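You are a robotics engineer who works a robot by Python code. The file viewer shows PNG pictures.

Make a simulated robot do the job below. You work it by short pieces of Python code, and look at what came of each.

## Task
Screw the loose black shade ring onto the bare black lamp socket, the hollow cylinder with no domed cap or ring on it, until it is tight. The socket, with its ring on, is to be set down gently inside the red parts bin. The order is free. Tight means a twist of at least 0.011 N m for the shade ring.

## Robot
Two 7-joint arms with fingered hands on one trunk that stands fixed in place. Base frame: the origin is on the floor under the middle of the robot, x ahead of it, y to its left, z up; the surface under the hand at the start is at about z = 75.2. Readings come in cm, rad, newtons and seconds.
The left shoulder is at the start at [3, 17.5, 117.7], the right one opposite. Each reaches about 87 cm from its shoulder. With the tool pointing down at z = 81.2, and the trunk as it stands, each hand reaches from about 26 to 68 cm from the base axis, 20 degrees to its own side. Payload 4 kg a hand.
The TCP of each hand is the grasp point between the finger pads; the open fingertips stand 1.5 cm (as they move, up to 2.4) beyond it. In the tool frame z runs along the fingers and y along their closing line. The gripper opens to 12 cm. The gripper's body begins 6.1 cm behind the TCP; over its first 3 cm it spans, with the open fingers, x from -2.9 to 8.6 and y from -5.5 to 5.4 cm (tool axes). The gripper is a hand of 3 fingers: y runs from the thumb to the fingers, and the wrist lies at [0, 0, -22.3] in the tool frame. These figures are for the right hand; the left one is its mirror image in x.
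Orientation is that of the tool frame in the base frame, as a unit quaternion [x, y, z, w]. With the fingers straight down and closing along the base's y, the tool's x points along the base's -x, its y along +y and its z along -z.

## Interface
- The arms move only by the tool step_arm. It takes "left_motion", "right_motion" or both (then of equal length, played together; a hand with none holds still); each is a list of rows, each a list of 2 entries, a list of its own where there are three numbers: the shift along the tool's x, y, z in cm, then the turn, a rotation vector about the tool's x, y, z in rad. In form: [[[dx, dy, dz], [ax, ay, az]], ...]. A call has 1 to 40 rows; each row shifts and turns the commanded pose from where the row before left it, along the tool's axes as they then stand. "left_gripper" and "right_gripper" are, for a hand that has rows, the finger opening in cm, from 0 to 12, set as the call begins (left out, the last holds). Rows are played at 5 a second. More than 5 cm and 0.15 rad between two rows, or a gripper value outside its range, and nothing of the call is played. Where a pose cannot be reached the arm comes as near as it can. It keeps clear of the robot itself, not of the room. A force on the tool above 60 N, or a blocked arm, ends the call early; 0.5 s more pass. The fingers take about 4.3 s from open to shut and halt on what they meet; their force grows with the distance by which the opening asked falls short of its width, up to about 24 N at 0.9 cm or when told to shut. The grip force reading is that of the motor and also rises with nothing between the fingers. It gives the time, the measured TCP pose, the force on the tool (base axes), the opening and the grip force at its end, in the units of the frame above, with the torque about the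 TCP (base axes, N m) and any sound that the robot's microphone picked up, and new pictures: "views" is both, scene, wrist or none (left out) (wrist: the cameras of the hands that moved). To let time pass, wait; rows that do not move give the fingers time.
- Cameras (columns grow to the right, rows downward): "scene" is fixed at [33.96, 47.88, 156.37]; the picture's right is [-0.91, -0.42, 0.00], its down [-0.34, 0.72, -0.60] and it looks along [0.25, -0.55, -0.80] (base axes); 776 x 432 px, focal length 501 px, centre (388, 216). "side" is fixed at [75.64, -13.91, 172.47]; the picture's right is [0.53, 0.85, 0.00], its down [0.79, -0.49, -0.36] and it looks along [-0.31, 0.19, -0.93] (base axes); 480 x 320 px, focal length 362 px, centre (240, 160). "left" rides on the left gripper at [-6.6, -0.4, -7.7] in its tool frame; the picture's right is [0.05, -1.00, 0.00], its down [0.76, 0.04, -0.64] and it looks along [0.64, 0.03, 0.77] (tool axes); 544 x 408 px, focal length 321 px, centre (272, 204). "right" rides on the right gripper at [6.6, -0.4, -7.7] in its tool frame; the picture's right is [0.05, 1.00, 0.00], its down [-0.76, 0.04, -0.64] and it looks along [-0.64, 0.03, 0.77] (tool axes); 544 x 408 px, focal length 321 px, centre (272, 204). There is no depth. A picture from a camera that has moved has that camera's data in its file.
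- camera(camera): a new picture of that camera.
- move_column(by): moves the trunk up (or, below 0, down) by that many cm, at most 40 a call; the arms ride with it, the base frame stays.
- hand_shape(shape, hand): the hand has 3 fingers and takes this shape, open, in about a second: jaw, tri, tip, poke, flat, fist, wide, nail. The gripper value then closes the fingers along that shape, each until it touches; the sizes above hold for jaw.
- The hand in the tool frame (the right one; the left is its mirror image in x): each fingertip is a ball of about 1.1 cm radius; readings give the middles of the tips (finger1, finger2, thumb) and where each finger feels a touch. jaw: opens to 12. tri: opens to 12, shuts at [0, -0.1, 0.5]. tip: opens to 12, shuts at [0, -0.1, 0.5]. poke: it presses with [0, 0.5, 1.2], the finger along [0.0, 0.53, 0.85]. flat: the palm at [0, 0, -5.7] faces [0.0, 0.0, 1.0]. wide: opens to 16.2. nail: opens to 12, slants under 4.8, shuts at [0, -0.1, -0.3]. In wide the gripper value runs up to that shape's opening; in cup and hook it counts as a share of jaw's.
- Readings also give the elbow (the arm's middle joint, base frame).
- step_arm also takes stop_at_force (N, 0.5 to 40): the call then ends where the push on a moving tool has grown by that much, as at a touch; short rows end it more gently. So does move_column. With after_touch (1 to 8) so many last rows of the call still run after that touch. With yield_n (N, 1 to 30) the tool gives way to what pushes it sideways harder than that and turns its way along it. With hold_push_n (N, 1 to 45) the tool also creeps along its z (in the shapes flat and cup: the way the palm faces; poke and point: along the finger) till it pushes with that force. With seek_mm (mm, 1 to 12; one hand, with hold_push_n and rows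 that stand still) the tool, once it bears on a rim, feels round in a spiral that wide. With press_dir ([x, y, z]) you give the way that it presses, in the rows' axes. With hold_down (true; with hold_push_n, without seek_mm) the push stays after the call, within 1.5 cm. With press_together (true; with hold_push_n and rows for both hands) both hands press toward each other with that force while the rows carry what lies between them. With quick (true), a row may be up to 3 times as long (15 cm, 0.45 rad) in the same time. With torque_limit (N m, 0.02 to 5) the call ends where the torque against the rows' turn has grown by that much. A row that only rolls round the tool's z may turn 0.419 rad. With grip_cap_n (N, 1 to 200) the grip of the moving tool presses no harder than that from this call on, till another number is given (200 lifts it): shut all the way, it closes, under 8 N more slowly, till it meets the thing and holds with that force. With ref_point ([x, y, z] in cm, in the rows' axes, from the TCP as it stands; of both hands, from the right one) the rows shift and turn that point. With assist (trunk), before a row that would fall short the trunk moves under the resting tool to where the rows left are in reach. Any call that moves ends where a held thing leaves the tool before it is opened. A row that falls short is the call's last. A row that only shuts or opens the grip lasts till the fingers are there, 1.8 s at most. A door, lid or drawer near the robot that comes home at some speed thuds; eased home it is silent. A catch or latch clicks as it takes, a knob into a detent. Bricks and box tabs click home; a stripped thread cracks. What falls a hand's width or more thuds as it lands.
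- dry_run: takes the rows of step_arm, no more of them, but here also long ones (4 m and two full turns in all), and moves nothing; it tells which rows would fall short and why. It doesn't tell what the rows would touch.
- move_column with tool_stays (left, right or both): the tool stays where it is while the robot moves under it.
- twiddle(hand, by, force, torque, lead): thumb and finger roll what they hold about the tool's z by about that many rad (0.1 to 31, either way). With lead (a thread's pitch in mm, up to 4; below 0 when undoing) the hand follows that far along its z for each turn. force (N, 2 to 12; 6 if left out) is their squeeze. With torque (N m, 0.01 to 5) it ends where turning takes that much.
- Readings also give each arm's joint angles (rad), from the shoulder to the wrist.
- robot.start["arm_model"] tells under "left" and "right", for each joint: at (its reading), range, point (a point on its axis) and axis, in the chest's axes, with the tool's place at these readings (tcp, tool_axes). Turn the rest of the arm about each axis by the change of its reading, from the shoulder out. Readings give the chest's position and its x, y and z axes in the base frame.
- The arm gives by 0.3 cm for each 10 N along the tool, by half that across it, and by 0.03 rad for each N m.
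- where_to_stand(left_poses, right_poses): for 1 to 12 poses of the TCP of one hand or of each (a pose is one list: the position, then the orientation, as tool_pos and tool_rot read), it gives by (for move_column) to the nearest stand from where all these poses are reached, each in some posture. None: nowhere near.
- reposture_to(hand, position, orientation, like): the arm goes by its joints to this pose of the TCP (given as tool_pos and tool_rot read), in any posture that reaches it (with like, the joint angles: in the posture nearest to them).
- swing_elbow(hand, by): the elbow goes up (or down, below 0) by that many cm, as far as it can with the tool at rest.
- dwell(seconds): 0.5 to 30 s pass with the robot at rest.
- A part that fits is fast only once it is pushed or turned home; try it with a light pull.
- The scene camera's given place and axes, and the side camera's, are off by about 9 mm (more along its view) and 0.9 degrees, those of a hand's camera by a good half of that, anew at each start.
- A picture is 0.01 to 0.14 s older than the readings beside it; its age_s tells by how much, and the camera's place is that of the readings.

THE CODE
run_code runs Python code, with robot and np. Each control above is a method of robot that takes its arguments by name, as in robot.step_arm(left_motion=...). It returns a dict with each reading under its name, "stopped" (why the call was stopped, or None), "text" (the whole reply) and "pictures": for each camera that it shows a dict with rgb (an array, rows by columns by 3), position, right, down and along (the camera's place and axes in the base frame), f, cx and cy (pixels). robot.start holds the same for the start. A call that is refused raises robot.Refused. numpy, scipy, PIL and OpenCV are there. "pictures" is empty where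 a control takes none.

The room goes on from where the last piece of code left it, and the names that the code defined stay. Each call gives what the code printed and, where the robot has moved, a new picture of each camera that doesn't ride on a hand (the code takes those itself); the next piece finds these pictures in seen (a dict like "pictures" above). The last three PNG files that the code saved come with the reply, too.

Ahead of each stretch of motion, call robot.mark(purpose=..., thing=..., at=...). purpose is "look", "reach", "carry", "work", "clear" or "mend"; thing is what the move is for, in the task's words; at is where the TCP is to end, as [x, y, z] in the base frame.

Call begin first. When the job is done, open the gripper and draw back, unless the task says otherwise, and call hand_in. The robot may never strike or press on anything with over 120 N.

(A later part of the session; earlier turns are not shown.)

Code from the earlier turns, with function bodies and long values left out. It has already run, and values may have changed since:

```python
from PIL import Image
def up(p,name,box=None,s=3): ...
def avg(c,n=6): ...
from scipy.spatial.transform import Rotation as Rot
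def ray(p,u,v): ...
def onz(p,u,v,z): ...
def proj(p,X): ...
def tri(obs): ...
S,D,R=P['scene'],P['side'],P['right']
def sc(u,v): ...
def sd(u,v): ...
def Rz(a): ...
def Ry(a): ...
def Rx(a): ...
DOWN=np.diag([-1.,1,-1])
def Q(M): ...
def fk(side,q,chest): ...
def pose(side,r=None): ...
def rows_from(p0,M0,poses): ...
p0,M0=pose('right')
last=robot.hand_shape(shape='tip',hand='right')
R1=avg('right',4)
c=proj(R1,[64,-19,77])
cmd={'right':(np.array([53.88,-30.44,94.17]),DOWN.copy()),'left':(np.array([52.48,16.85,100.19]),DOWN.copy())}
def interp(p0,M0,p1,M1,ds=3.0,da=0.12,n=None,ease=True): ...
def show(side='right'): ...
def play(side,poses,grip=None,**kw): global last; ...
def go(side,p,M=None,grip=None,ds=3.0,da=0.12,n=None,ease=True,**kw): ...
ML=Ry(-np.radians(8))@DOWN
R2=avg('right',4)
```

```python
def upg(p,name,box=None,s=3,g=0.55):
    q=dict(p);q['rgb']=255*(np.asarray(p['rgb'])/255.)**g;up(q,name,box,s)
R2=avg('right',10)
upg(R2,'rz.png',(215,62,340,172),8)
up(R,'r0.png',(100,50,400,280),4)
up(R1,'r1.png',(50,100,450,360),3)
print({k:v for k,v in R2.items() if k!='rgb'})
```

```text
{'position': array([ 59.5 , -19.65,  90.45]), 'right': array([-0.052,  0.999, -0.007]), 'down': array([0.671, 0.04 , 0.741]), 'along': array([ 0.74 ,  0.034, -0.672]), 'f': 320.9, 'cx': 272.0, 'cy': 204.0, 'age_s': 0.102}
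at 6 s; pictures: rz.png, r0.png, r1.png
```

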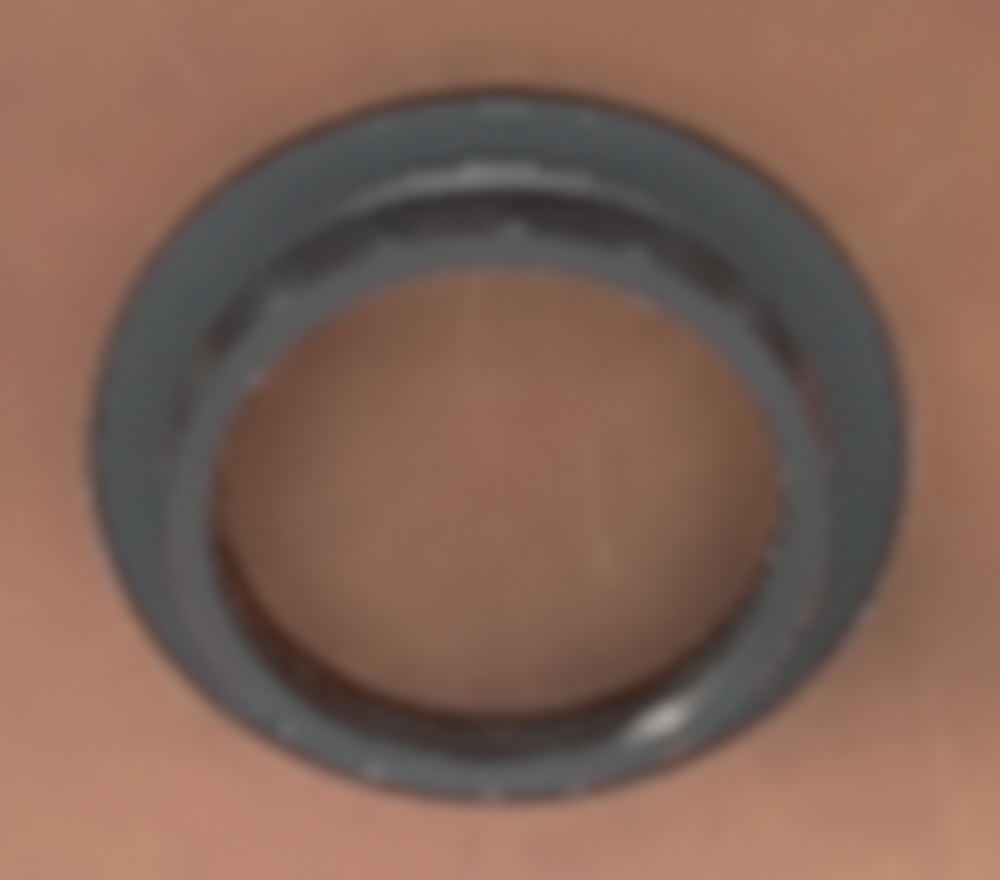

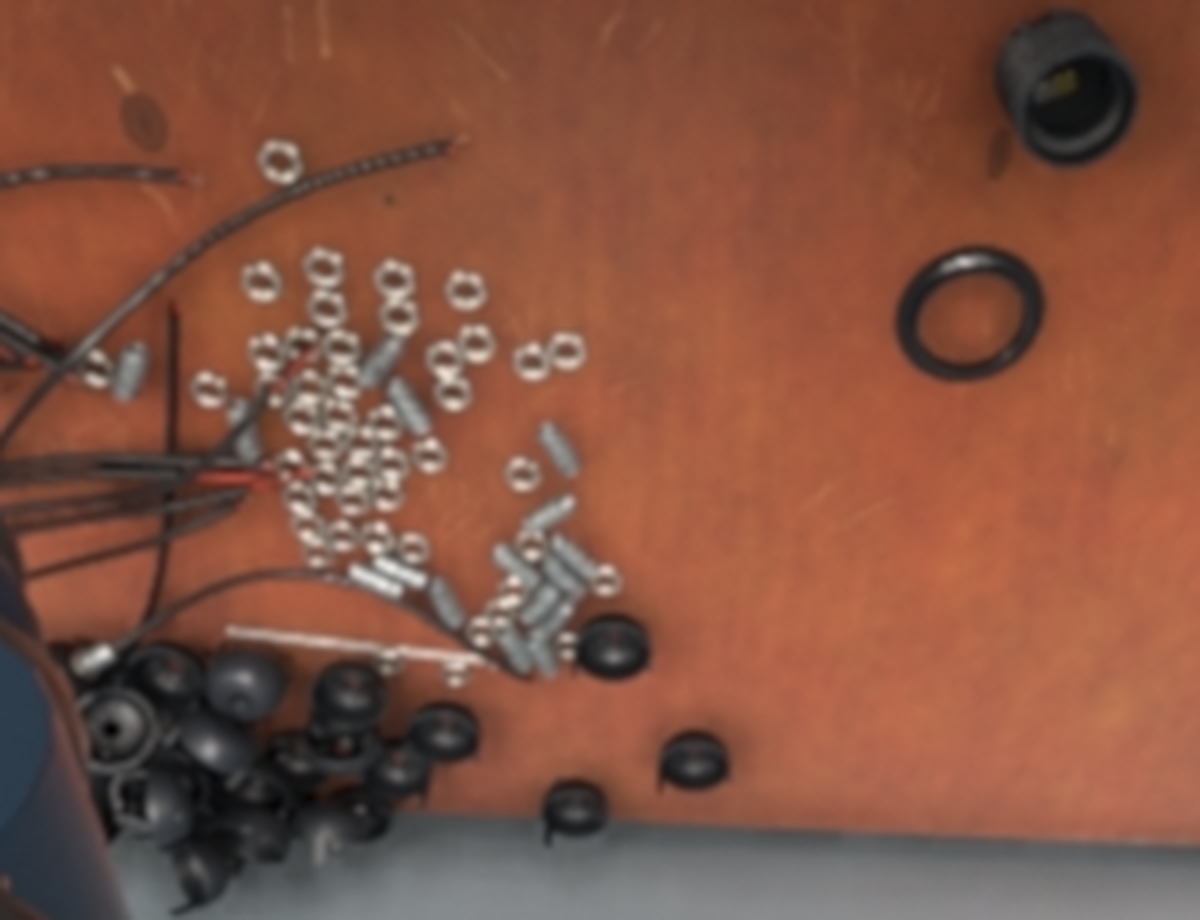

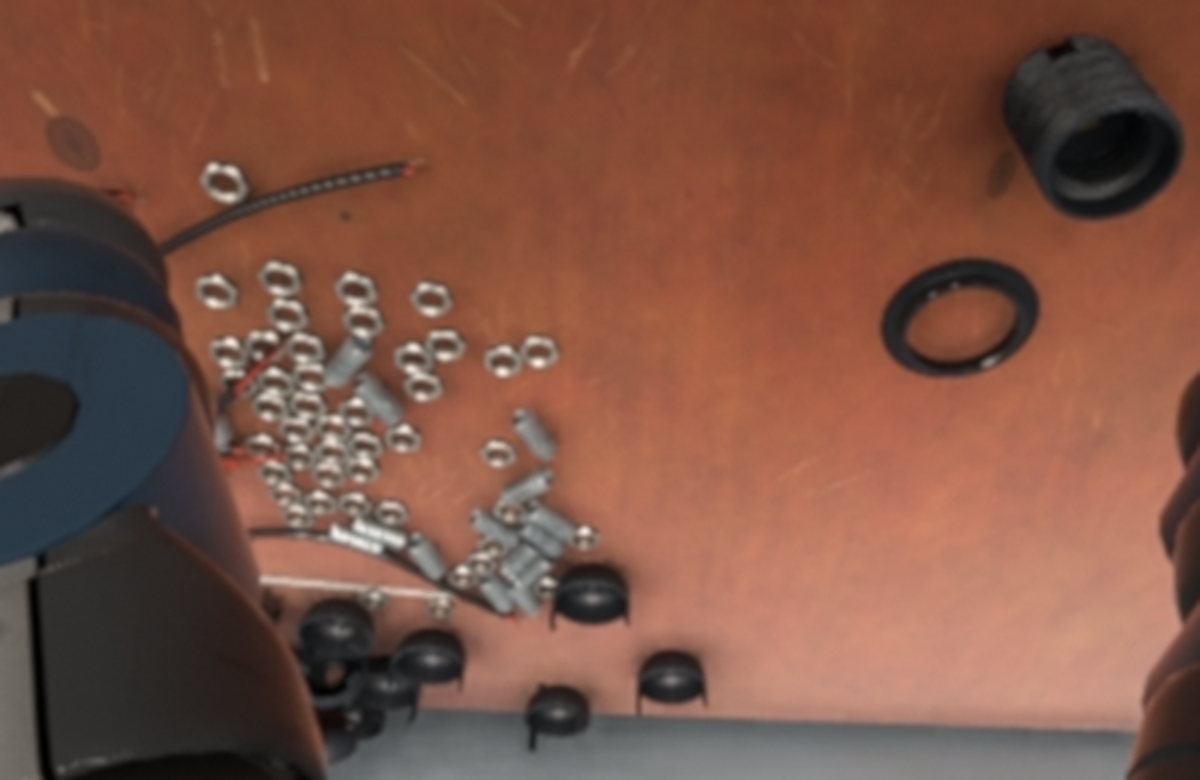

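```python
from scipy.optimize import least_squares
from PIL import ImageDraw
a0=lambda u,v:(0,100+u/4,50+v/4); a1=lambda u,v:(1,50+u/3,100+v/3); a2=lambda u,v:(2,u/2,v/2)
views=[R,R1,R2]
feats=[([a0(566,351),a1(539,351),a2(33,287)],0.25),([a0(522,473),a1(497,453),a2(65,413)],0.25),
([a0(280,161),a1(224,182)],.25),([a0(261,282),a1(216,291)],.25),([a0(466,290),a1(431,299)],.25),([a0(394,279),a1(355,289)],.25),([a0(429,455),a1(403,438)],.25),
([a0(143,121),a1(73,143)],0),([a0(389,199),a1(346,216)],0),([a0(997,178),a1(996,197),a2(565,36)],0),
([a0(694,760),a1(672,677),a2(357,626)],None),([a0(835,485),a1(845,463),a2(499,437)],0)]
def corr(p,x):
    B=np.array([p['right'],p['down'],p['along']]).T
    B2=B@Rot.from_rotvec(x[3:6]).as_matrix()
    q=dict(p);q['position']=np.array(p['position'])+B@x[:3];q['right'],q['down'],q['along']=B2.T;return q
def projd(p,X,k):
    uv=proj(p,X);c=np.array([p['cx'],p['cy']]);n=(uv-c)/p['f'];return c+(uv-c)*(1+k*(n**2).sum(-1,keepdims=True))
def res(x,usek):
    r=list(x[:3]/0.3)+list(x[3:6]/0.005)+[x[6]/(0.1 if usek else 1e-5),(x[7]-75.3)/0.3]
    for i,(obs,h) in enumerate(feats):
        X=x[8+3*i:11+3*i]
        for j,u,v in obs: r+=list((projd(corr(views[j],x),X,x[6])-[u,v])/0.6)
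        if h is not None: r.append((X[2]-x[7]-h)/0.05)
    return np.array(r)
x0=np.concatenate([np.zeros(7),[75.3]]+[tri([(views[j],u,v) for j,u,v in o])[0] for o,h in feats])
for o,h in feats: print(tri([(views[j],u,v) for j,u,v in o]))
for k in [1,0]:
    s=least_squares(res,x0,args=(k,));print(s.x[:8],s.cost)
CX=s.x[:6]
def overlay(p,name,curves,box=None,s=2,g=0.7):
    im=Image.fromarray((255*(np.asarray(p['rgb'])/255.)**g).astype(np.uint8))
    box=box or (0,0,im.width,im.height);im=im.crop(box);im=im.resize((int(im.width*s),int(im.height*s)),Image.LANCZOS)
    d=ImageDraw.Draw(im)
    for X,col in curves:
        for u,v in (proj(p,X)-box[:2])*s: d.ellipse([u-1,v-1,u+1,v+1],fill=col)
    im.save(name)
def ball(p,C,r):
    d=C-p['position'];L=np.linalg.norm(d);d/=L;a=np.cross(d,[0.3,0.2,1]);a/=np.linalg.norm(a);b=np.cross(d,a)
    t=np.linspace(0,2*np.pi,50)[:,None];rr=r*L/np.sqrt(L*L-r*r)
    return C+rr*(a*np.cos(t)+b*np.sin(t))
pp,MM=pose('right');q=corr(R2,CX)
overlay(q,'o.png',[(ball(q,pp+MM@np.array(t),1.1),'lime') for t in last['right_fingertips']])
```

```text
(array([ 71.776, -34.255,  75.132]), [array([-0.6,  1.1]), array([ 1.3, -0.2]), array([-1.6, -2.4])])
(array([ 77.476, -36.115,  75.168]), [array([-0.6,  0.9]), array([ 1.4, -0.4]), array([-1.5, -1.4])])
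(array([ 64.367, -43.868,  76.019]), [array([-0.3, -0.2]), array([0.6, 0.2])])
(array([ 68.973, -45.289,  75.833]), [array([-0.3, -0.2]), array([0.6, 0.2])])
(array([ 68.792, -37.831,  76.019]), [array([-0.6, -0.2]), array([1. , 0.2])])
(array([ 68.518, -40.413,  75.978]), [array([-0.5, -0.2]), array([0.8, 0.2])])
(array([ 76.228, -39.76 ,  75.736]), [array([-0.5, -0.1]), array([0.8, 0.1])])
(array([ 63.395, -48.368,  75.672]), [array([-0.1, -0.1]), array([0.3, 0.1])])
(array([ 65.59 , -40.319,  75.83 ]), [array([-0.3, -0.1]), array([0.6, 0.2])])
(array([ 64.281, -19.002,  74.889]), [array([-1.1,  1.5]), array([ 1.1, -0.5]), array([ 1. , -3.8])])
(array([ 93.143, -28.051,  76.069]), [array([-0.4,  0.3]), array([ 1., -0.]), array([-0.6, -0.6])])
(array([ 78.849, -21.548,  73.79 ]), [array([6.4, 3.8]), array([-0.7, -0.7]), array([-12.7,  -7.4])])
[ 0.025  0.05  -0.619 -0.017  0.01  -0.02   0.057 75.275] 263.07233595824187
[ 0.028 -0.147 -0.467 -0.015  0.011 -0.017  0.    75.417] 271.9891323034638
at 6 s; pictures: o.png
```

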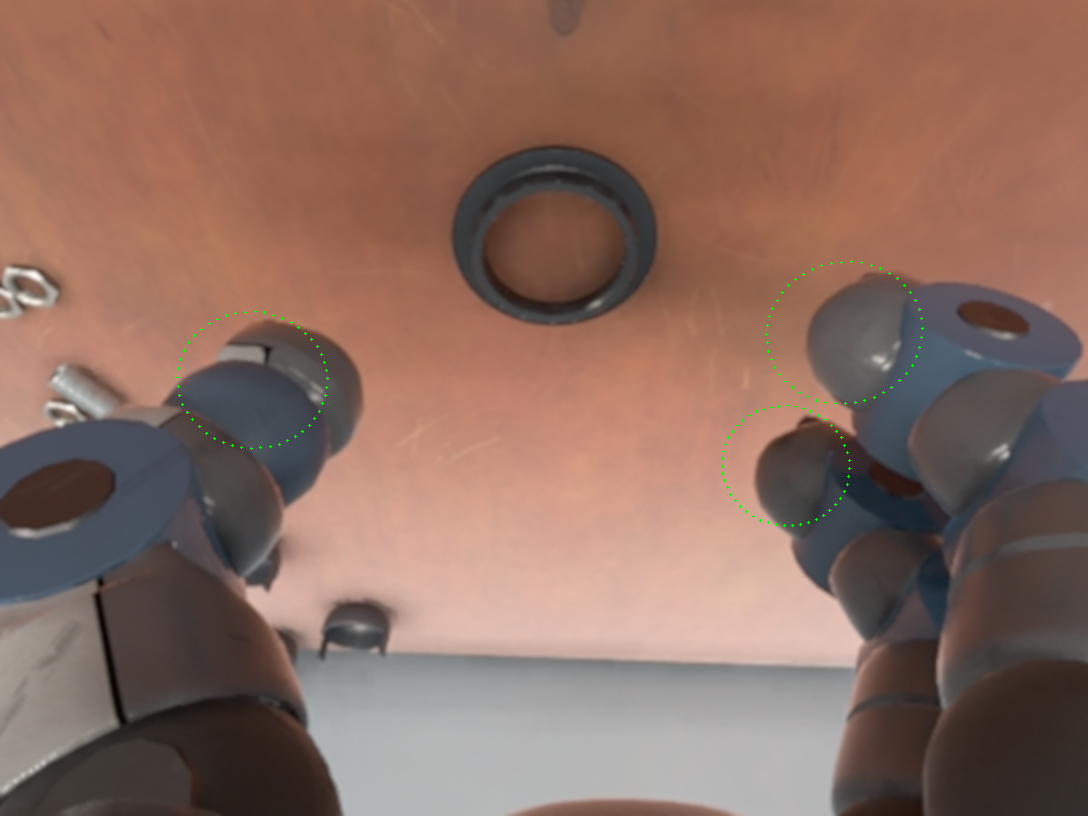

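```python
feats=feats[:-1]
tips2=[pp+MM@np.array(t) for t in last['right_fingertips']]
sil=[[(808,340),(815,312),(840,287),(815,375),(840,401)],[(756,478),(765,448),(790,428),(765,512),(785,531)],[(362,392),(352,358),(325,335),(352,432)]]
def res2(x,usek):
    r=list(res(x[:-2],usek));q=corr(R2,x)
    for i in range(3):
        rad=x[-2] if i<2 else x[-1]
        for u,v in sil[i]:
            o,d=ray(q,u/2,v/2);w=tips2[i]-o
            r.append((np.linalg.norm(w-d*(w@d))-rad)/0.06)
    r+=[(x[-2]-1.1)/0.1,(x[-1]-1.1)/0.1]
    return np.array(r)
x0=np.concatenate([np.zeros(7),[75.3]]+[tri([(views[j],u,v) for j,u,v in o])[0] for o,h in feats]+[[1.1,1.1]])
for k in [1,0]:
    s=least_squares(res2,x0,args=(k,));print(s.x[:8],s.x[-2:],s.cost)
CX=s.x[:6];ZT=s.x[7]
q=corr(R2,CX)
def circ(c,r,n=80,M=np.eye(3)):
    t=np.linspace(0,2*np.pi,n);return np.asarray(c)+(r*np.stack([np.cos(t),np.sin(t),0*t],1))@M.T
def fitc(p,uv,z):
    X=np.array([onz(p,u,v,z) for u,v in uv])[:,:2]
    s=least_squares(lambda c:np.linalg.norm(X-c[:2],axis=1)-c[2],np.r_[X.mean(0),2]);return s.x,np.abs(s.fun).max()
f8=lambda L:[(215+u/8,62+v/8) for u,v in L]
fl=f8([(88,450),(907,450),(500,87),(200,197),(790,195),(130,620),(870,610)])
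topin=f8([(212,530),(785,515),(500,268),(500,760),(320,325),(680,320)])
topout=f8([(168,530),(830,520),(500,232),(500,803)])
print('flange',fitc(q,fl,ZT+0.1))
for h in [0.5,0.6,0.7,0.8,0.9]: print(h,fitc(q,topin,ZT+h),fitc(q,topout,ZT+h))
overlay(q,'o.png',[(ball(q,t,1.1),'lime') for t in tips2])
```

```text
[-0.359 -0.335 -0.202 -0.011 -0.003 -0.013 -0.02  75.198] [1.103 1.191] 16.27803967241041
[-0.36  -0.342 -0.23  -0.012 -0.003 -0.014 -0.    75.057] [1.101 1.18 ] 17.41890782618884
flange (array([ 69.491, -19.441,   2.867]), np.float64(0.04325255049863763))
0.5 (array([ 69.577, -19.408,   1.985]), np.float64(0.03026391384101257)) (array([ 69.67 , -19.408,   2.305]), np.float64(0.0330814916062212))
0.6 (array([ 69.506, -19.412,   1.972]), np.float64(0.030059388776616736)) (array([ 69.598, -19.412,   2.29 ]), np.float64(0.032857925224270446))
0.7 (array([ 69.436, -19.416,   1.959]), np.float64(0.029854863690176536)) (array([ 69.527, -19.416,   2.274]), np.float64(0.03263435884034793))
0.8 (array([ 69.365, -19.421,   1.945]), np.float64(0.029650338606866722)) (array([ 69.456, -19.42 ,   2.259]), np.float64(0.03241079245094092))
0.9 (array([ 69.294, -19.425,   1.932]), np.float64(0.029445813537327226)) (array([ 69.384, -19.425,   2.243]), np.float64(0.032187226063738805))
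at 6 s; pictures: o.png
```

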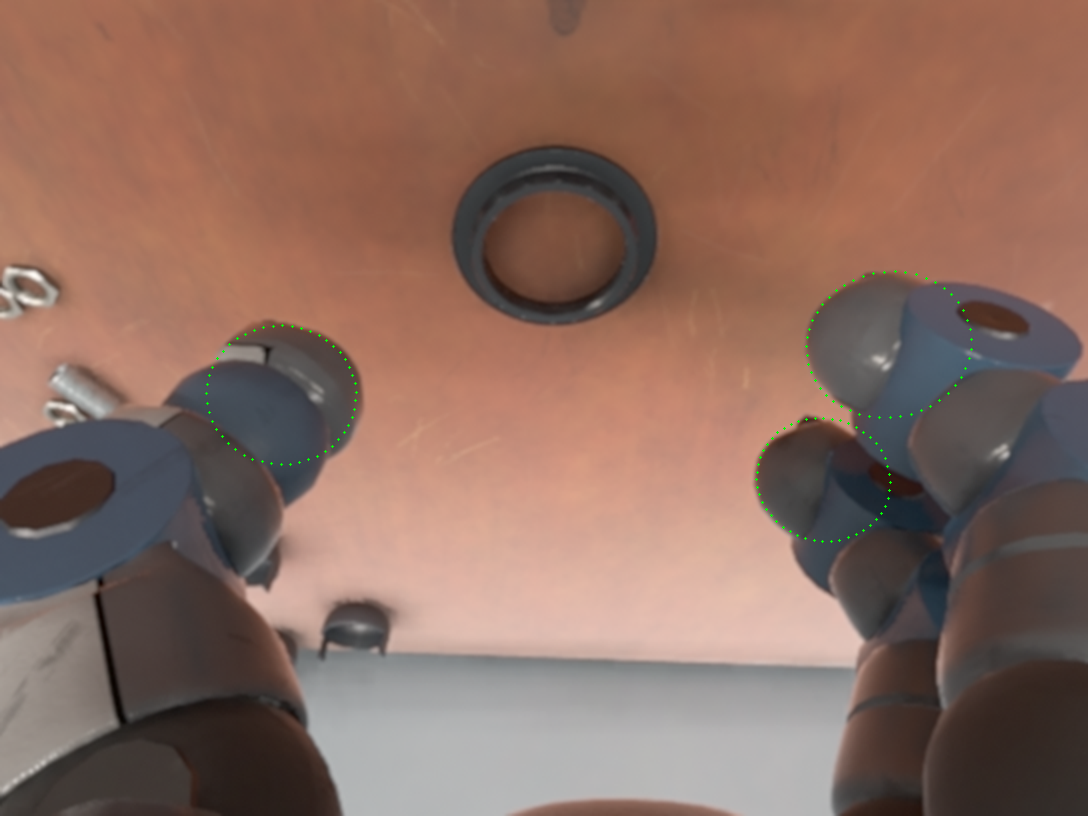

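```python
q1=corr(R1,CX);q0=corr(R,CX)
f6=lambda L:[(319+u/6,90+v/6) for u,v in L]
top1=f6([(752,355),(735,415),(660,480),(575,500),(510,485),(478,445),(725,285)])
bot1=f6([(393,265),(405,215),(445,170),(560,128),(605,145)])
f9=lambda L:[(310+u/9,40+v/9) for u,v in L]
top0=f9([(668,305),(645,385),(580,448),(515,464),(450,445),(412,390),(645,235)])
print('bot',fitc(q1,bot1,ZT))
for h in [3.6,3.8,4.0,4.2,4.4]: print(h,fitc(q1,top1,ZT+h),fitc(q0,top0,ZT+h))
RING=np.array([69.47,-19.43])
a=np.radians(25);u=np.array([np.cos(a),np.sin(a),0])
MG=Rot.from_rotvec(np.radians(1.2)*np.array([u[1],-u[0],0])).as_matrix()@Rz(a-np.pi/2)@DOWN
print(MG)
T=np.r_[RING,0]-3.55*u
for z in [79,76.8]:
  for dx in [0,1,2,3]:
    print(z,dx,robot.dry_run(right_motion=rows_from(*cmd['right'],[(T+[dx,0,z],MG)]))['text'][:250])
```

```text
bot (array([ 60.199, -18.69 ,   1.813]), np.float64(0.02466345204788012))
3.6 (array([ 60.532, -18.334,   1.881]), np.float64(0.050183110618439386)) (array([ 60.399, -18.504,   1.793]), np.float64(0.023182410802080833))
3.8 (array([ 60.415, -18.447,   1.865]), np.float64(0.0497480468711069)) (array([ 60.334, -18.566,   1.785]), np.float64(0.023069379621384778))
4.0 (array([ 60.298, -18.56 ,   1.848]), np.float64(0.04931298311942389)) (array([ 60.268, -18.628,   1.776]), np.float64(0.022956348439430396))
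4.2 (array([ 60.18 , -18.673,   1.832]), np.float64(0.048877919373548906)) (array([ 60.203, -18.69 ,   1.767]), np.float64(0.022843317256499462))
4.4 (array([ 60.063, -18.786,   1.816]), np.float64(0.048442855605822066)) (array([ 60.138, -18.752,   1.758]), np.float64(0.02273028606891292))
[[-0.423  0.906  0.019]
 [ 0.906  0.423  0.009]
 [ 0.     0.021 -1.   ]]
79 0 every row is in reach
right fingertips at the last pose, as now bent (base frame): [[69.7, -17.7, 78.6], [71.0, -20.4, 78.6], [62.0, -22.9, 78.6]]
79 1 every row is in reach
right fingertips at the last pose, as now bent (base frame): [[70.7, -17.7, 78.6], [72.0, -20.4, 78.6], [63.0, -22.9, 78.6]]
79 2 right hand would fall short: row 1 (row 1: the arm is stretched; short by 0.6 cm and 0.087 rad; no clear posture reaches the last pose from here; it does with the tool turned by [-0.087, -0.244, 0.0] rad about the base axes; with assist the robot loo
79 3 right hand would fall short: row 1 (row 1: the arm is stretched; short by 1.8 cm and 0.332 rad; no clear posture reaches the last pose from here; it does with the tool turned by [0.227, -0.471, 0.0] rad about the base axes; with assist the robot look
76.8 0 every row is in reach
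right fingertips at the last pose, as now bent (base frame): [[69.7, -17.7, 76.4], [71.0, -20.4, 76.4], [62.0, -22.9, 76.4]]
76.8 1 every row is in reach
right fingertips at the last pose, as now bent (base frame): [[70.7, -17.7, 76.4], [72.0, -20.4, 76.4], [63.0, -22.9, 76.4]]
76.8 2 right hand would fall short: row 1 (row 1: the arm is stretched; short by 0.7 cm and 0.087 rad; no clear posture reaches the last pose from here; it does with the tool turned by [-0.087, -0.244, 0.0] rad about the base axes; with assist the robot loo
76.8 3 right hand would fall short: row 1 (row 1: the arm is stretched; short by 2.0 cm and 0.279 rad; no clear posture reaches the last pose from here; it does with the tool turned by [0.227, -0.471, 0.0] rad about the base axes; with assist the robot look
at 6 s; pictures: scene, side
```

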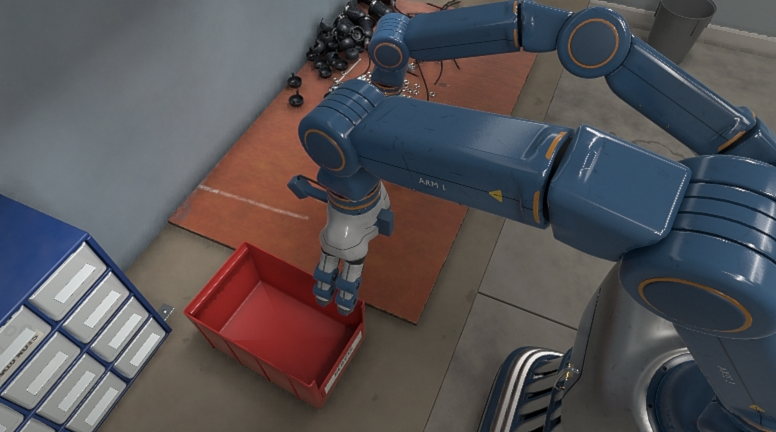

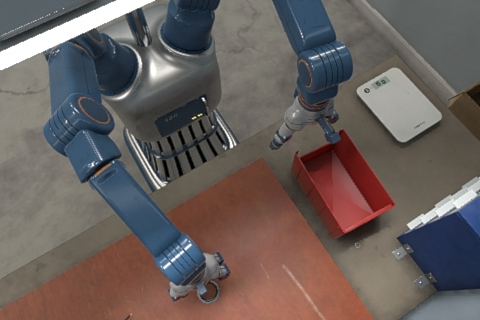

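```python
SOCK=np.array([60.2,-18.68])
a=np.radians(28);u=np.array([np.cos(a),np.sin(a),0])
MG=Rot.from_rotvec(np.radians(1.0)*np.array([u[1],-u[0],0])).as_matrix()@Rz(a-np.pi/2)@DOWN
T=np.r_[RING,0]-3.3*u
robot.mark(purpose="reach",thing="black shade ring",at=list(T+[0,0,76.9]))
go('right',T+[0,0,78.0],MG,grip=11.8,da=0.14)
R3=avg('right',4);q=corr(R3,CX);pp,MM=pose('right')
print([pp+MM@np.array(t) for t in last['right_fingertips']],T,Rot.from_matrix(MG.T@MM).as_rotvec())
overlay(q,'o.png',[(ball(q,pp+MM@np.array(t),1.1),'lime') for t in last['right_fingertips']]+[(circ(np.r_[RING,ZT+0.1],2.86),'yellow')])
```

```text
t: 9.1
right_tool_pos: [66.61, -21.12, 77.95]
right_tool_rot: [0.515, 0.857, 0.009, 0.005]
right_wrist_force: [-0.6, 0.4, 0.3]
right_ft_torque: [0.03, 0.03, -0.03]
right_grip_width: 11.71
right_grasp_force: 0.1
right_shape: tip
right_fingertips: [[1.57, 7.01, 0.47], [-1.49, 7.03, 0.53], [0.03, -7.11, 0.3]]
right_joint angles: [0.061, 1.255, 0.03, 0.602, -0.386, 1.271, -0.431]
right_elbow: [35.75, -21.45, 105.58]
right joints allow a turn about the tool's z of: [3.665, -2.618]
trunk travel left (down, up): [-5.8, 48.2]
chest position: [0.01, 0.02, 99.78]
[array([ 72.07 , -16.439,  77.625]), array([ 73.525, -19.131,  77.564]), array([ 60.324, -24.427,  77.504])] [ 66.556 -20.979   0.   ] [-0.003  0.001  0.   ]
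at 9 s; pictures: scene, side, o.png
```

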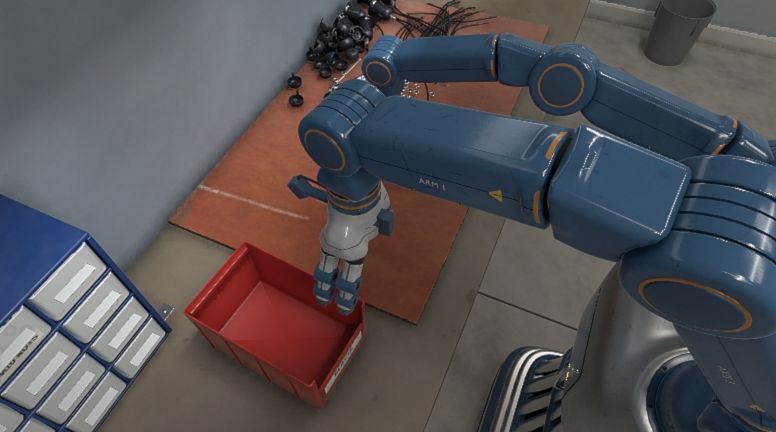

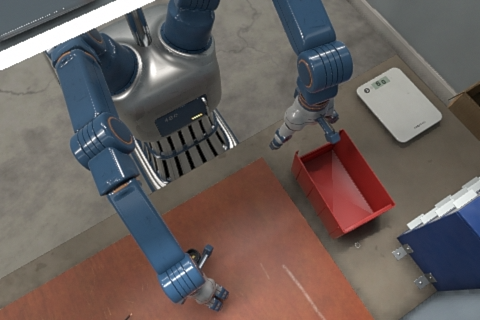

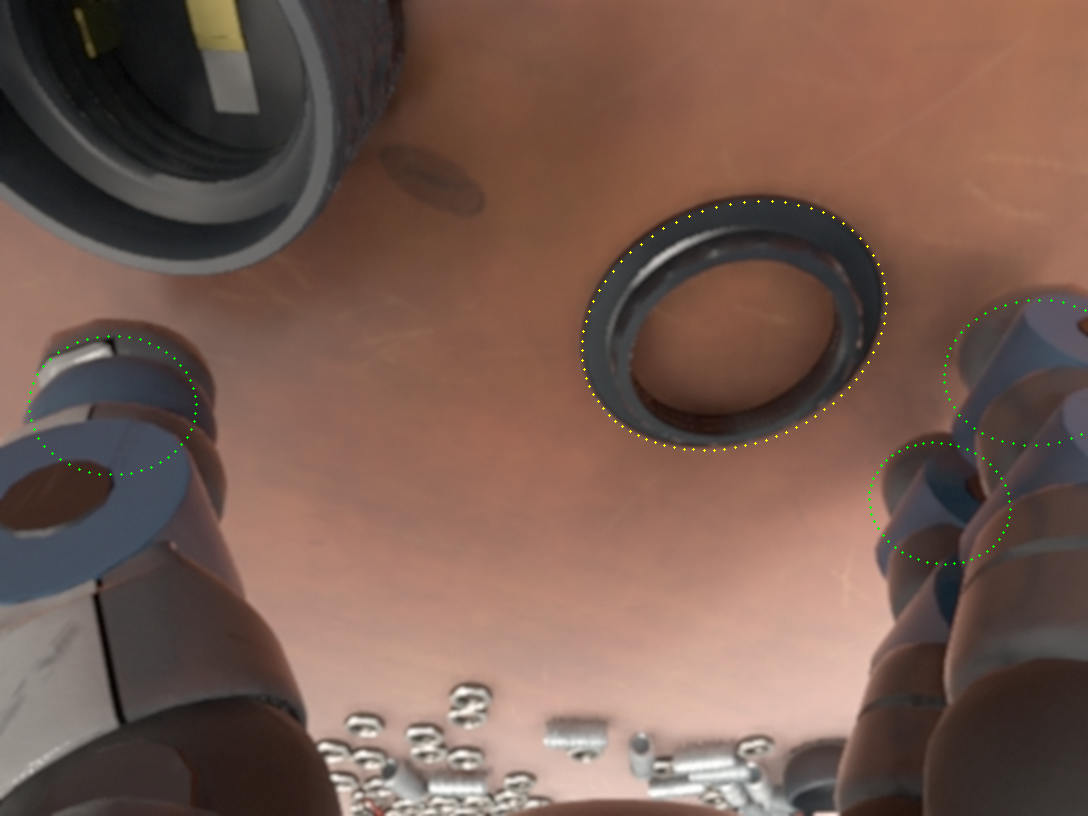

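```python
go('right',T+[0,0,76.5],MG,n=12,ease=False,stop_at_force=2.0)
pp,MM=pose('right');print([pp+MM@np.array(t) for t in last['right_fingertips']])
R4=avg('right',3);q=corr(R4,CX)
overlay(q,'o.png',[(circ(np.r_[RING,ZT+0.1],2.86),'yellow')])
```

```text
t: 12.1
right_tool_pos: [66.67, -20.93, 76.61]
right_tool_rot: [0.515, 0.857, 0.007, 0.004]
right_wrist_force: [1.0, -0.3, 2.9]
right_ft_torque: [-0.09, 0.1, 0.02]
right_grip_width: 11.85
right_grasp_force: 0.2
right_shape: tip
right_fingertips: [[1.57, 7.01, 0.47], [-1.49, 7.03, 0.53], [0.03, -7.11, 0.3]]
right_touch: [-, -, [0.03, -7.16, 1.37]]
right_joint angles: [0.065, 1.281, 0.028, 0.586, -0.387, 1.262, -0.435]
right_elbow: [36.01, -21.59, 104.92]
right joints allow a turn about the tool's z of: [3.665, -2.618]
trunk travel left (down, up): [-5.9, 48.1]
chest position: [0.0, 0.03, 99.78]
stopped in row 12 (right hand): the force on the tool changed by as much as was asked; the commanded pose now lies on the row's line, as far along as the tool got
[array([ 72.129, -16.25 ,  76.254]), array([ 73.584, -18.942,  76.193]), array([ 60.383, -24.238,  76.195])]
at 12 s; pictures: scene, side, o.png
```

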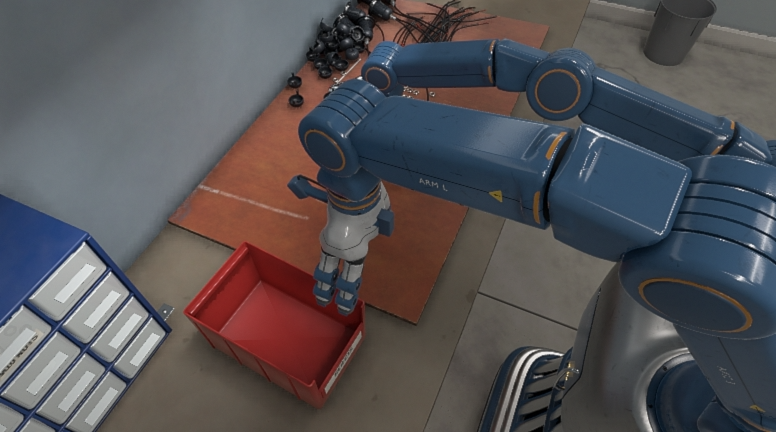

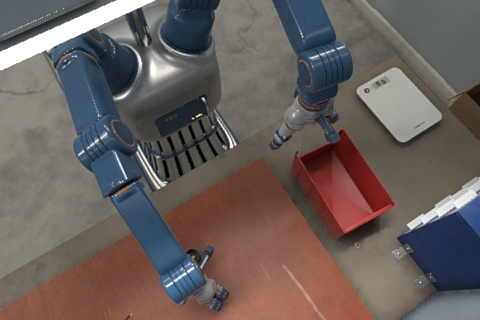

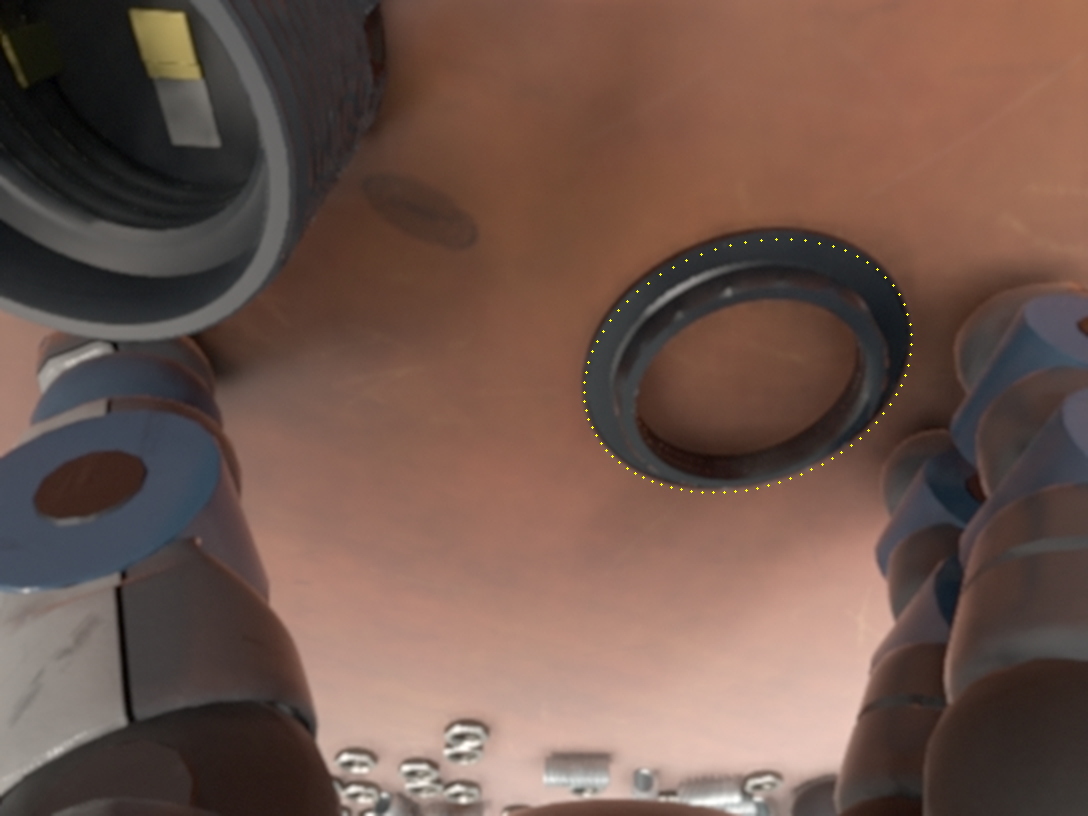

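```python
cmd['right']=(T+[0,0,76.6],MG)
robot.mark(purpose="reach",thing="black shade ring",at=list(T+[0,0,76.75]))
play('right',[(T+[0,0,76.85],MG)]+[(T+[0,0,76.85],MG)]*3,grip=5.2)
pp,MM=pose('right');print([pp+MM@np.array(t) for t in last['right_fingertips']])
R5=avg('right',3);q=corr(R5,CX)
overlay(q,'o.png',[(circ(np.r_[pp[:2],ZT+0.1],2.86),'yellow')])
```

```text
t: 13.3
right_tool_pos: [66.59, -21.12, 76.95]
right_tool_rot: [0.515, 0.857, 0.007, 0.004]
right_wrist_force: [-0.4, -1.0, 3.2]
right_mean force: [-0.36, -0.15, 0.72]
right_ft_torque: [-0.05, 0.06, 0.03]
right_grip_width: 6.28
right_grasp_force: 0.0
right_shape: tip
right_fingertips: [[1.45, 4.06, 0.49], [-1.51, 4.14, 0.49], [-0.02, -4.48, 0.45]]
right_touch: [-, -, [0.0, -5.03, 1.66]]
right_joint angles: [0.065, 1.274, 0.028, 0.592, -0.386, 1.264, -0.433]
right_elbow: [36.16, -21.47, 104.85]
right joints allow a turn about the tool's z of: [3.665, -2.618]
trunk travel left (down, up): [-5.9, 48.1]
chest position: [-0.01, 0.02, 99.78]
[array([ 69.501, -17.93 ,  76.526]), array([ 70.961, -20.507,  76.526]), array([ 62.65 , -23.237,  76.428])]
at 14 s; pictures: scene, side, o.png
```

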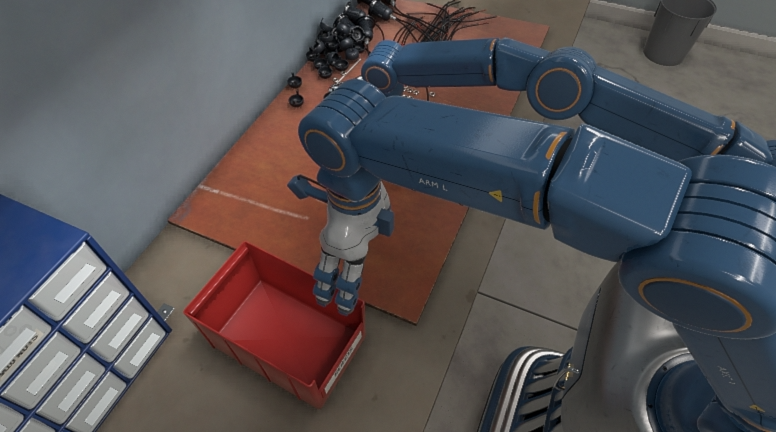

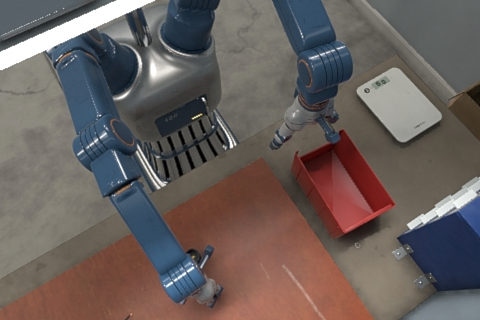

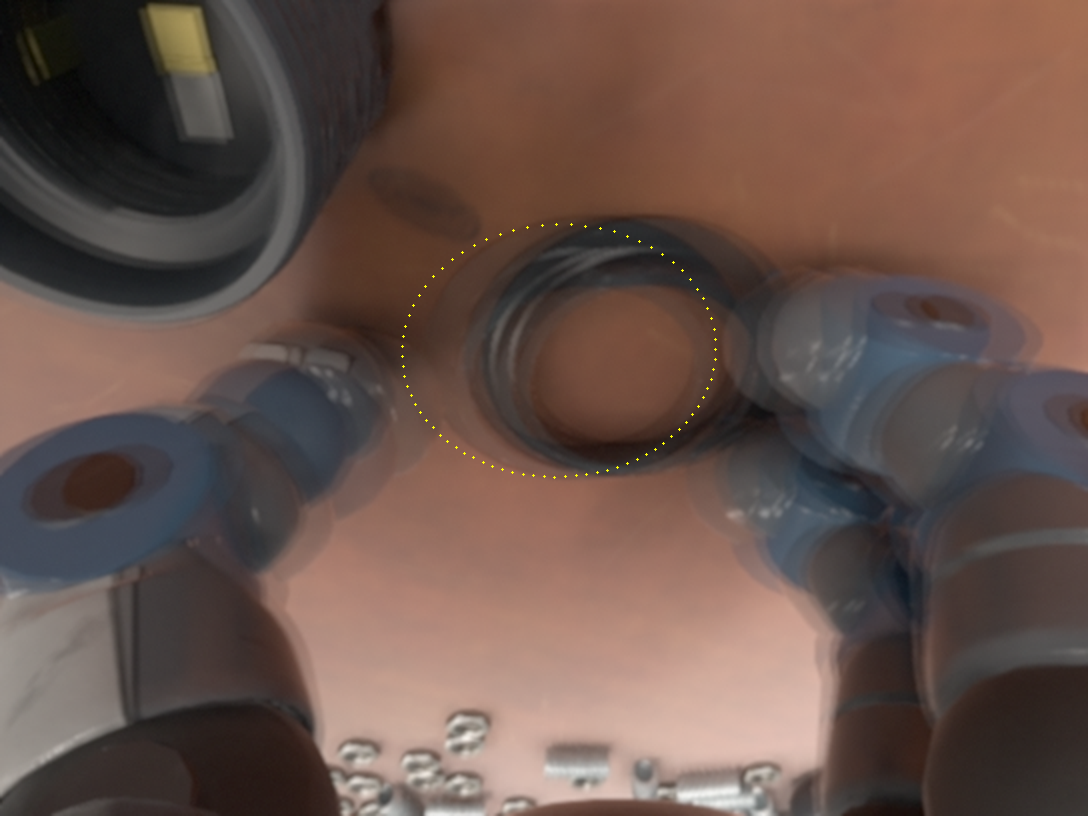

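```python
r=robot.camera(camera='right');print(r.keys());print(r['text'])
R5=avg('right',3);q=corr(R5,CX)
overlay(q,'o.png',[(circ(np.r_[pp[:2],ZT+0.1],2.86),'yellow')])
```

```text
dict_keys(['stopped', 'text', 'taken', 'pictures'])
taken
at 14 s; pictures: o.png
```

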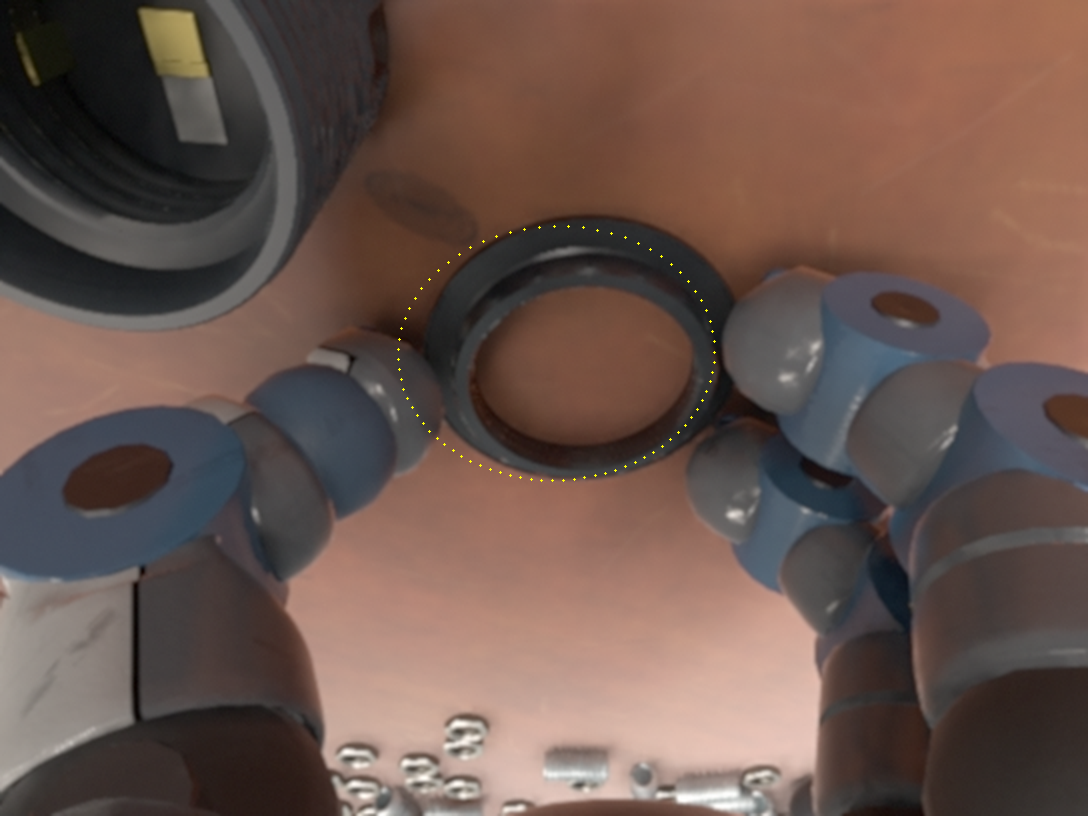

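```python
MV=Rz(a-np.pi/2)@DOWN
T2=T+0.1*u
play('right',[(T2+[0,0,76.8],MV)]*6,grip=0,grip_cap_n=6,hold_push_n=2)
pp,MM=pose('right');print([pp+MM@np.array(t) for t in last['right_fingertips']])
R6=avg('right',1);q=corr(R6,CX)
overlay(q,'o.png',[])
```

```text
t: 15.3
right_tool_pos: [66.67, -20.93, 76.89]
right_tool_rot: [0.515, 0.857, 0.001, 0.0]
right_wrist_force: [-0.2, 0.6, 1.1]
right_mean force: [-0.32, -0.01, 1.74]
right_ft_torque: [0.03, -0.02, 0.0]
right_grip_width: 3.83
right_grasp_force: 6.3
right_shape: tip
right_fingertips: [[1.51, 2.85, 0.56], [-1.47, 2.91, 0.5], [-0.03, -3.1, 0.26]]
right_touch: [[0.92, 2.57, 1.67], [-0.95, 2.61, 1.57], [0.12, -2.4, 1.02]]
right_joint angles: [0.059, 1.309, 0.026, 0.522, -0.386, 1.311, -0.443]
right_elbow: [35.96, -21.03, 103.84]
right joints allow a turn about the tool's z of: [3.665, -2.618]
trunk travel left (down, up): [-5.9, 48.1]
chest position: [-0.01, 0.02, 99.78]
[array([ 68.478, -18.258,  76.336]), array([ 69.93 , -20.861,  76.393]), array([ 63.947, -22.411,  76.625])]
at 15 s; pictures: scene, side, o.png
```

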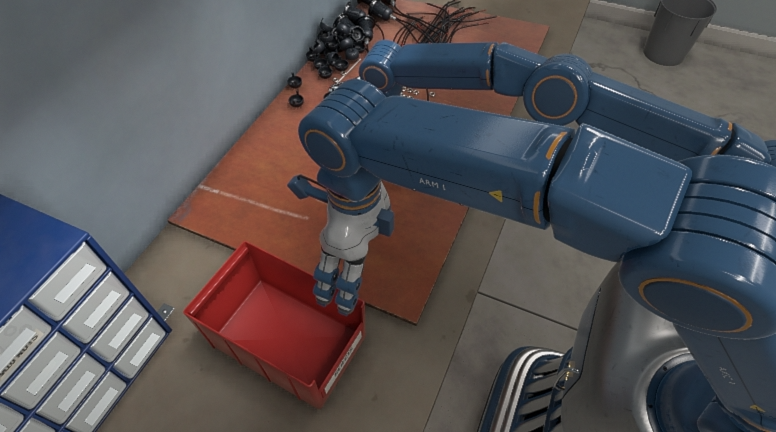

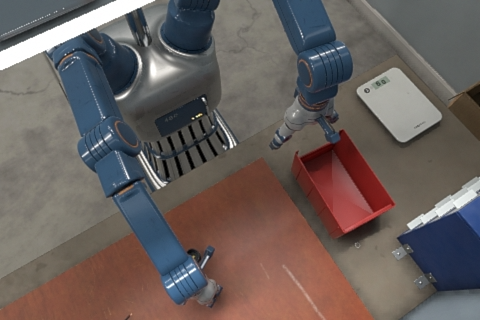

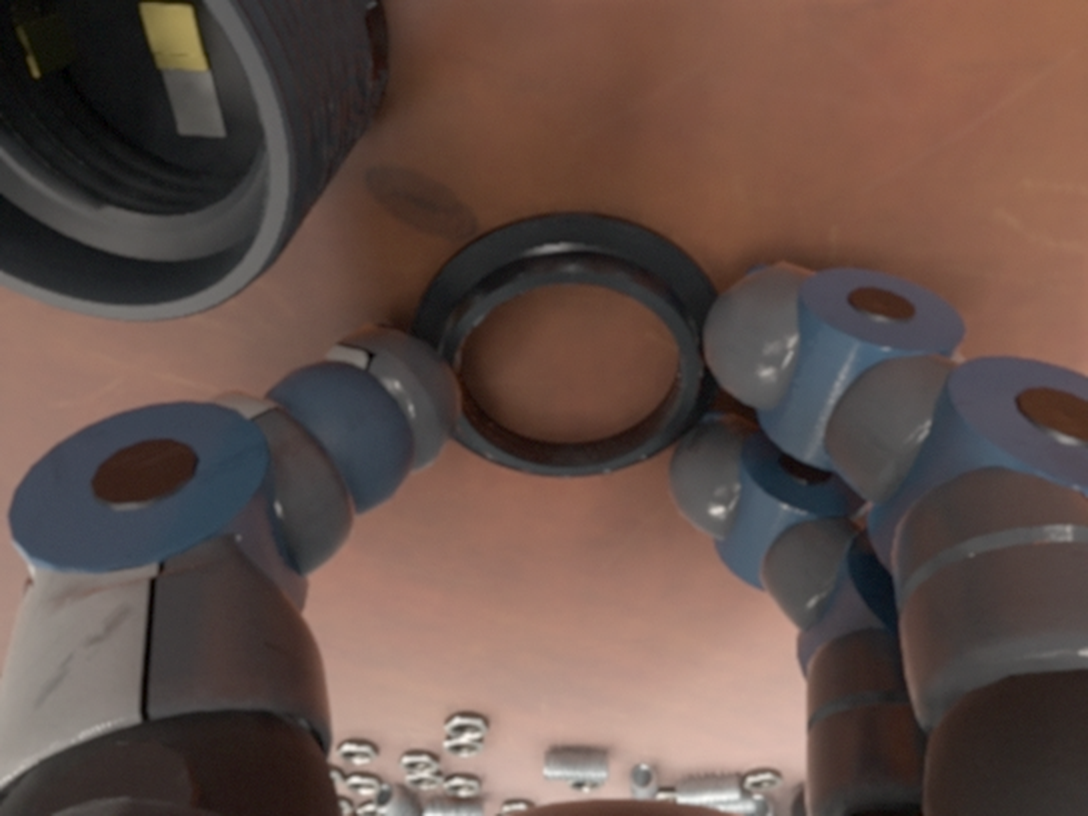

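```python
cmd['right']=(T2+[0,0,76.85],MV)
robot.mark(purpose="carry",thing="black shade ring",at=[60.2,-18.7,81.2])
go('right',T2+[0,0,78.0],MV,n=3)
pp,MM=pose('right')
R7=avg('right',1);q=corr(R7,CX)
overlay(q,'o.png',[])
```

```text
t: 16.2
right_tool_pos: [66.66, -20.88, 78.04]
right_tool_rot: [0.515, 0.857, 0.001, 0.0]
right_wrist_force: [-0.1, -0.3, 0.1]
right_ft_torque: [-0.01, -0.06, -0.01]
right_grip_width: 3.01
right_grasp_force: 0.1
right_shape: tip
right_fingertips: [[1.55, 2.54, 0.52], [-1.48, 2.51, 0.48], [0.01, -2.74, 0.31]]
right_joint angles: [0.052, 1.299, 0.026, 0.511, -0.384, 1.333, -0.445]
right_elbow: [36.23, -20.7, 104.25]
right joints allow a turn about the tool's z of: [3.491, -2.618]
trunk travel left (down, up): [-5.9, 48.1]
chest position: [0.0, 0.02, 99.78]
stopped in row 3 (right hand): the held thing left the tool; the commanded pose is now the measured one
at 17 s; pictures: scene, side, o.png
```

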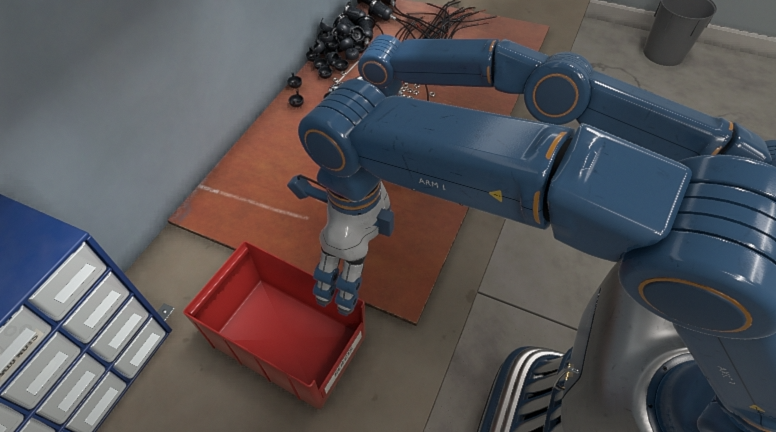

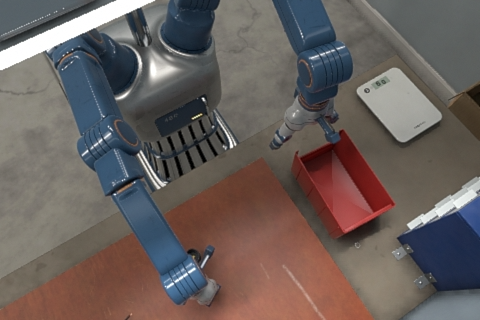

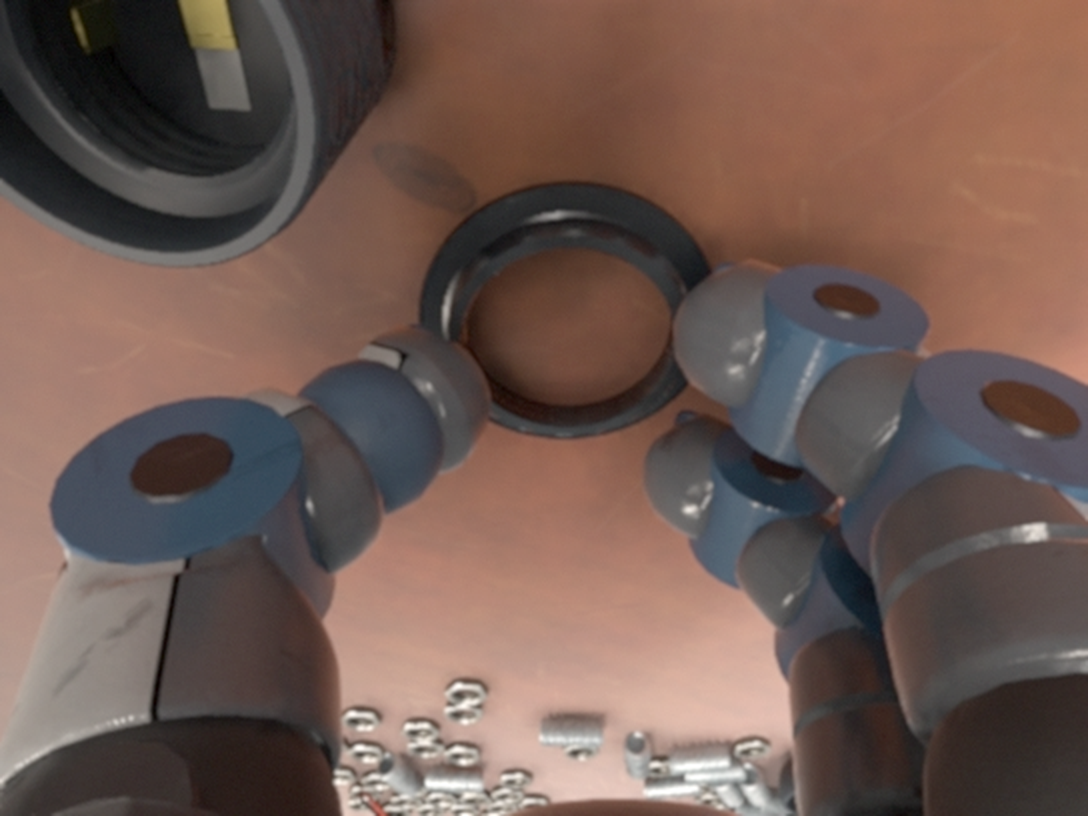

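```python
import time
cmd['right']=(pose('right')[0],MV)
robot.mark(purpose="mend",thing="black shade ring",at=[66.66,-20.9,76.3])
last=robot.hand_shape(shape='nail',hand='right');show()
R8=avg('right',1);q=corr(R8,CX)
overlay(q,'o.png',[])
```

```text
t: 17.8
right_tool_pos: [66.79, -20.88, 78.07]
right_tool_rot: [0.515, 0.857, 0.001, 0.0]
right_wrist_force: [-0.3, 0.5, 0.8]
right_ft_torque: [-0.01, -0.01, 0.04]
right_grip_width: 11.82
right_grasp_force: 0.2
right_shape: nail
right_fingertips: [[1.55, 6.15, 0.93], [-1.49, 6.15, 0.8], [0.01, -6.55, 0.64]]
right_joint angles: [0.054, 1.299, 0.026, 0.513, -0.384, 1.332, -0.445]
right_elbow: [35.94, -21.03, 104.27]
trunk travel left (down, up): [-5.9, 48.1]
chest position: [0.02, 0.02, 99.77]
at 18 s; pictures: scene, side, o.png
```

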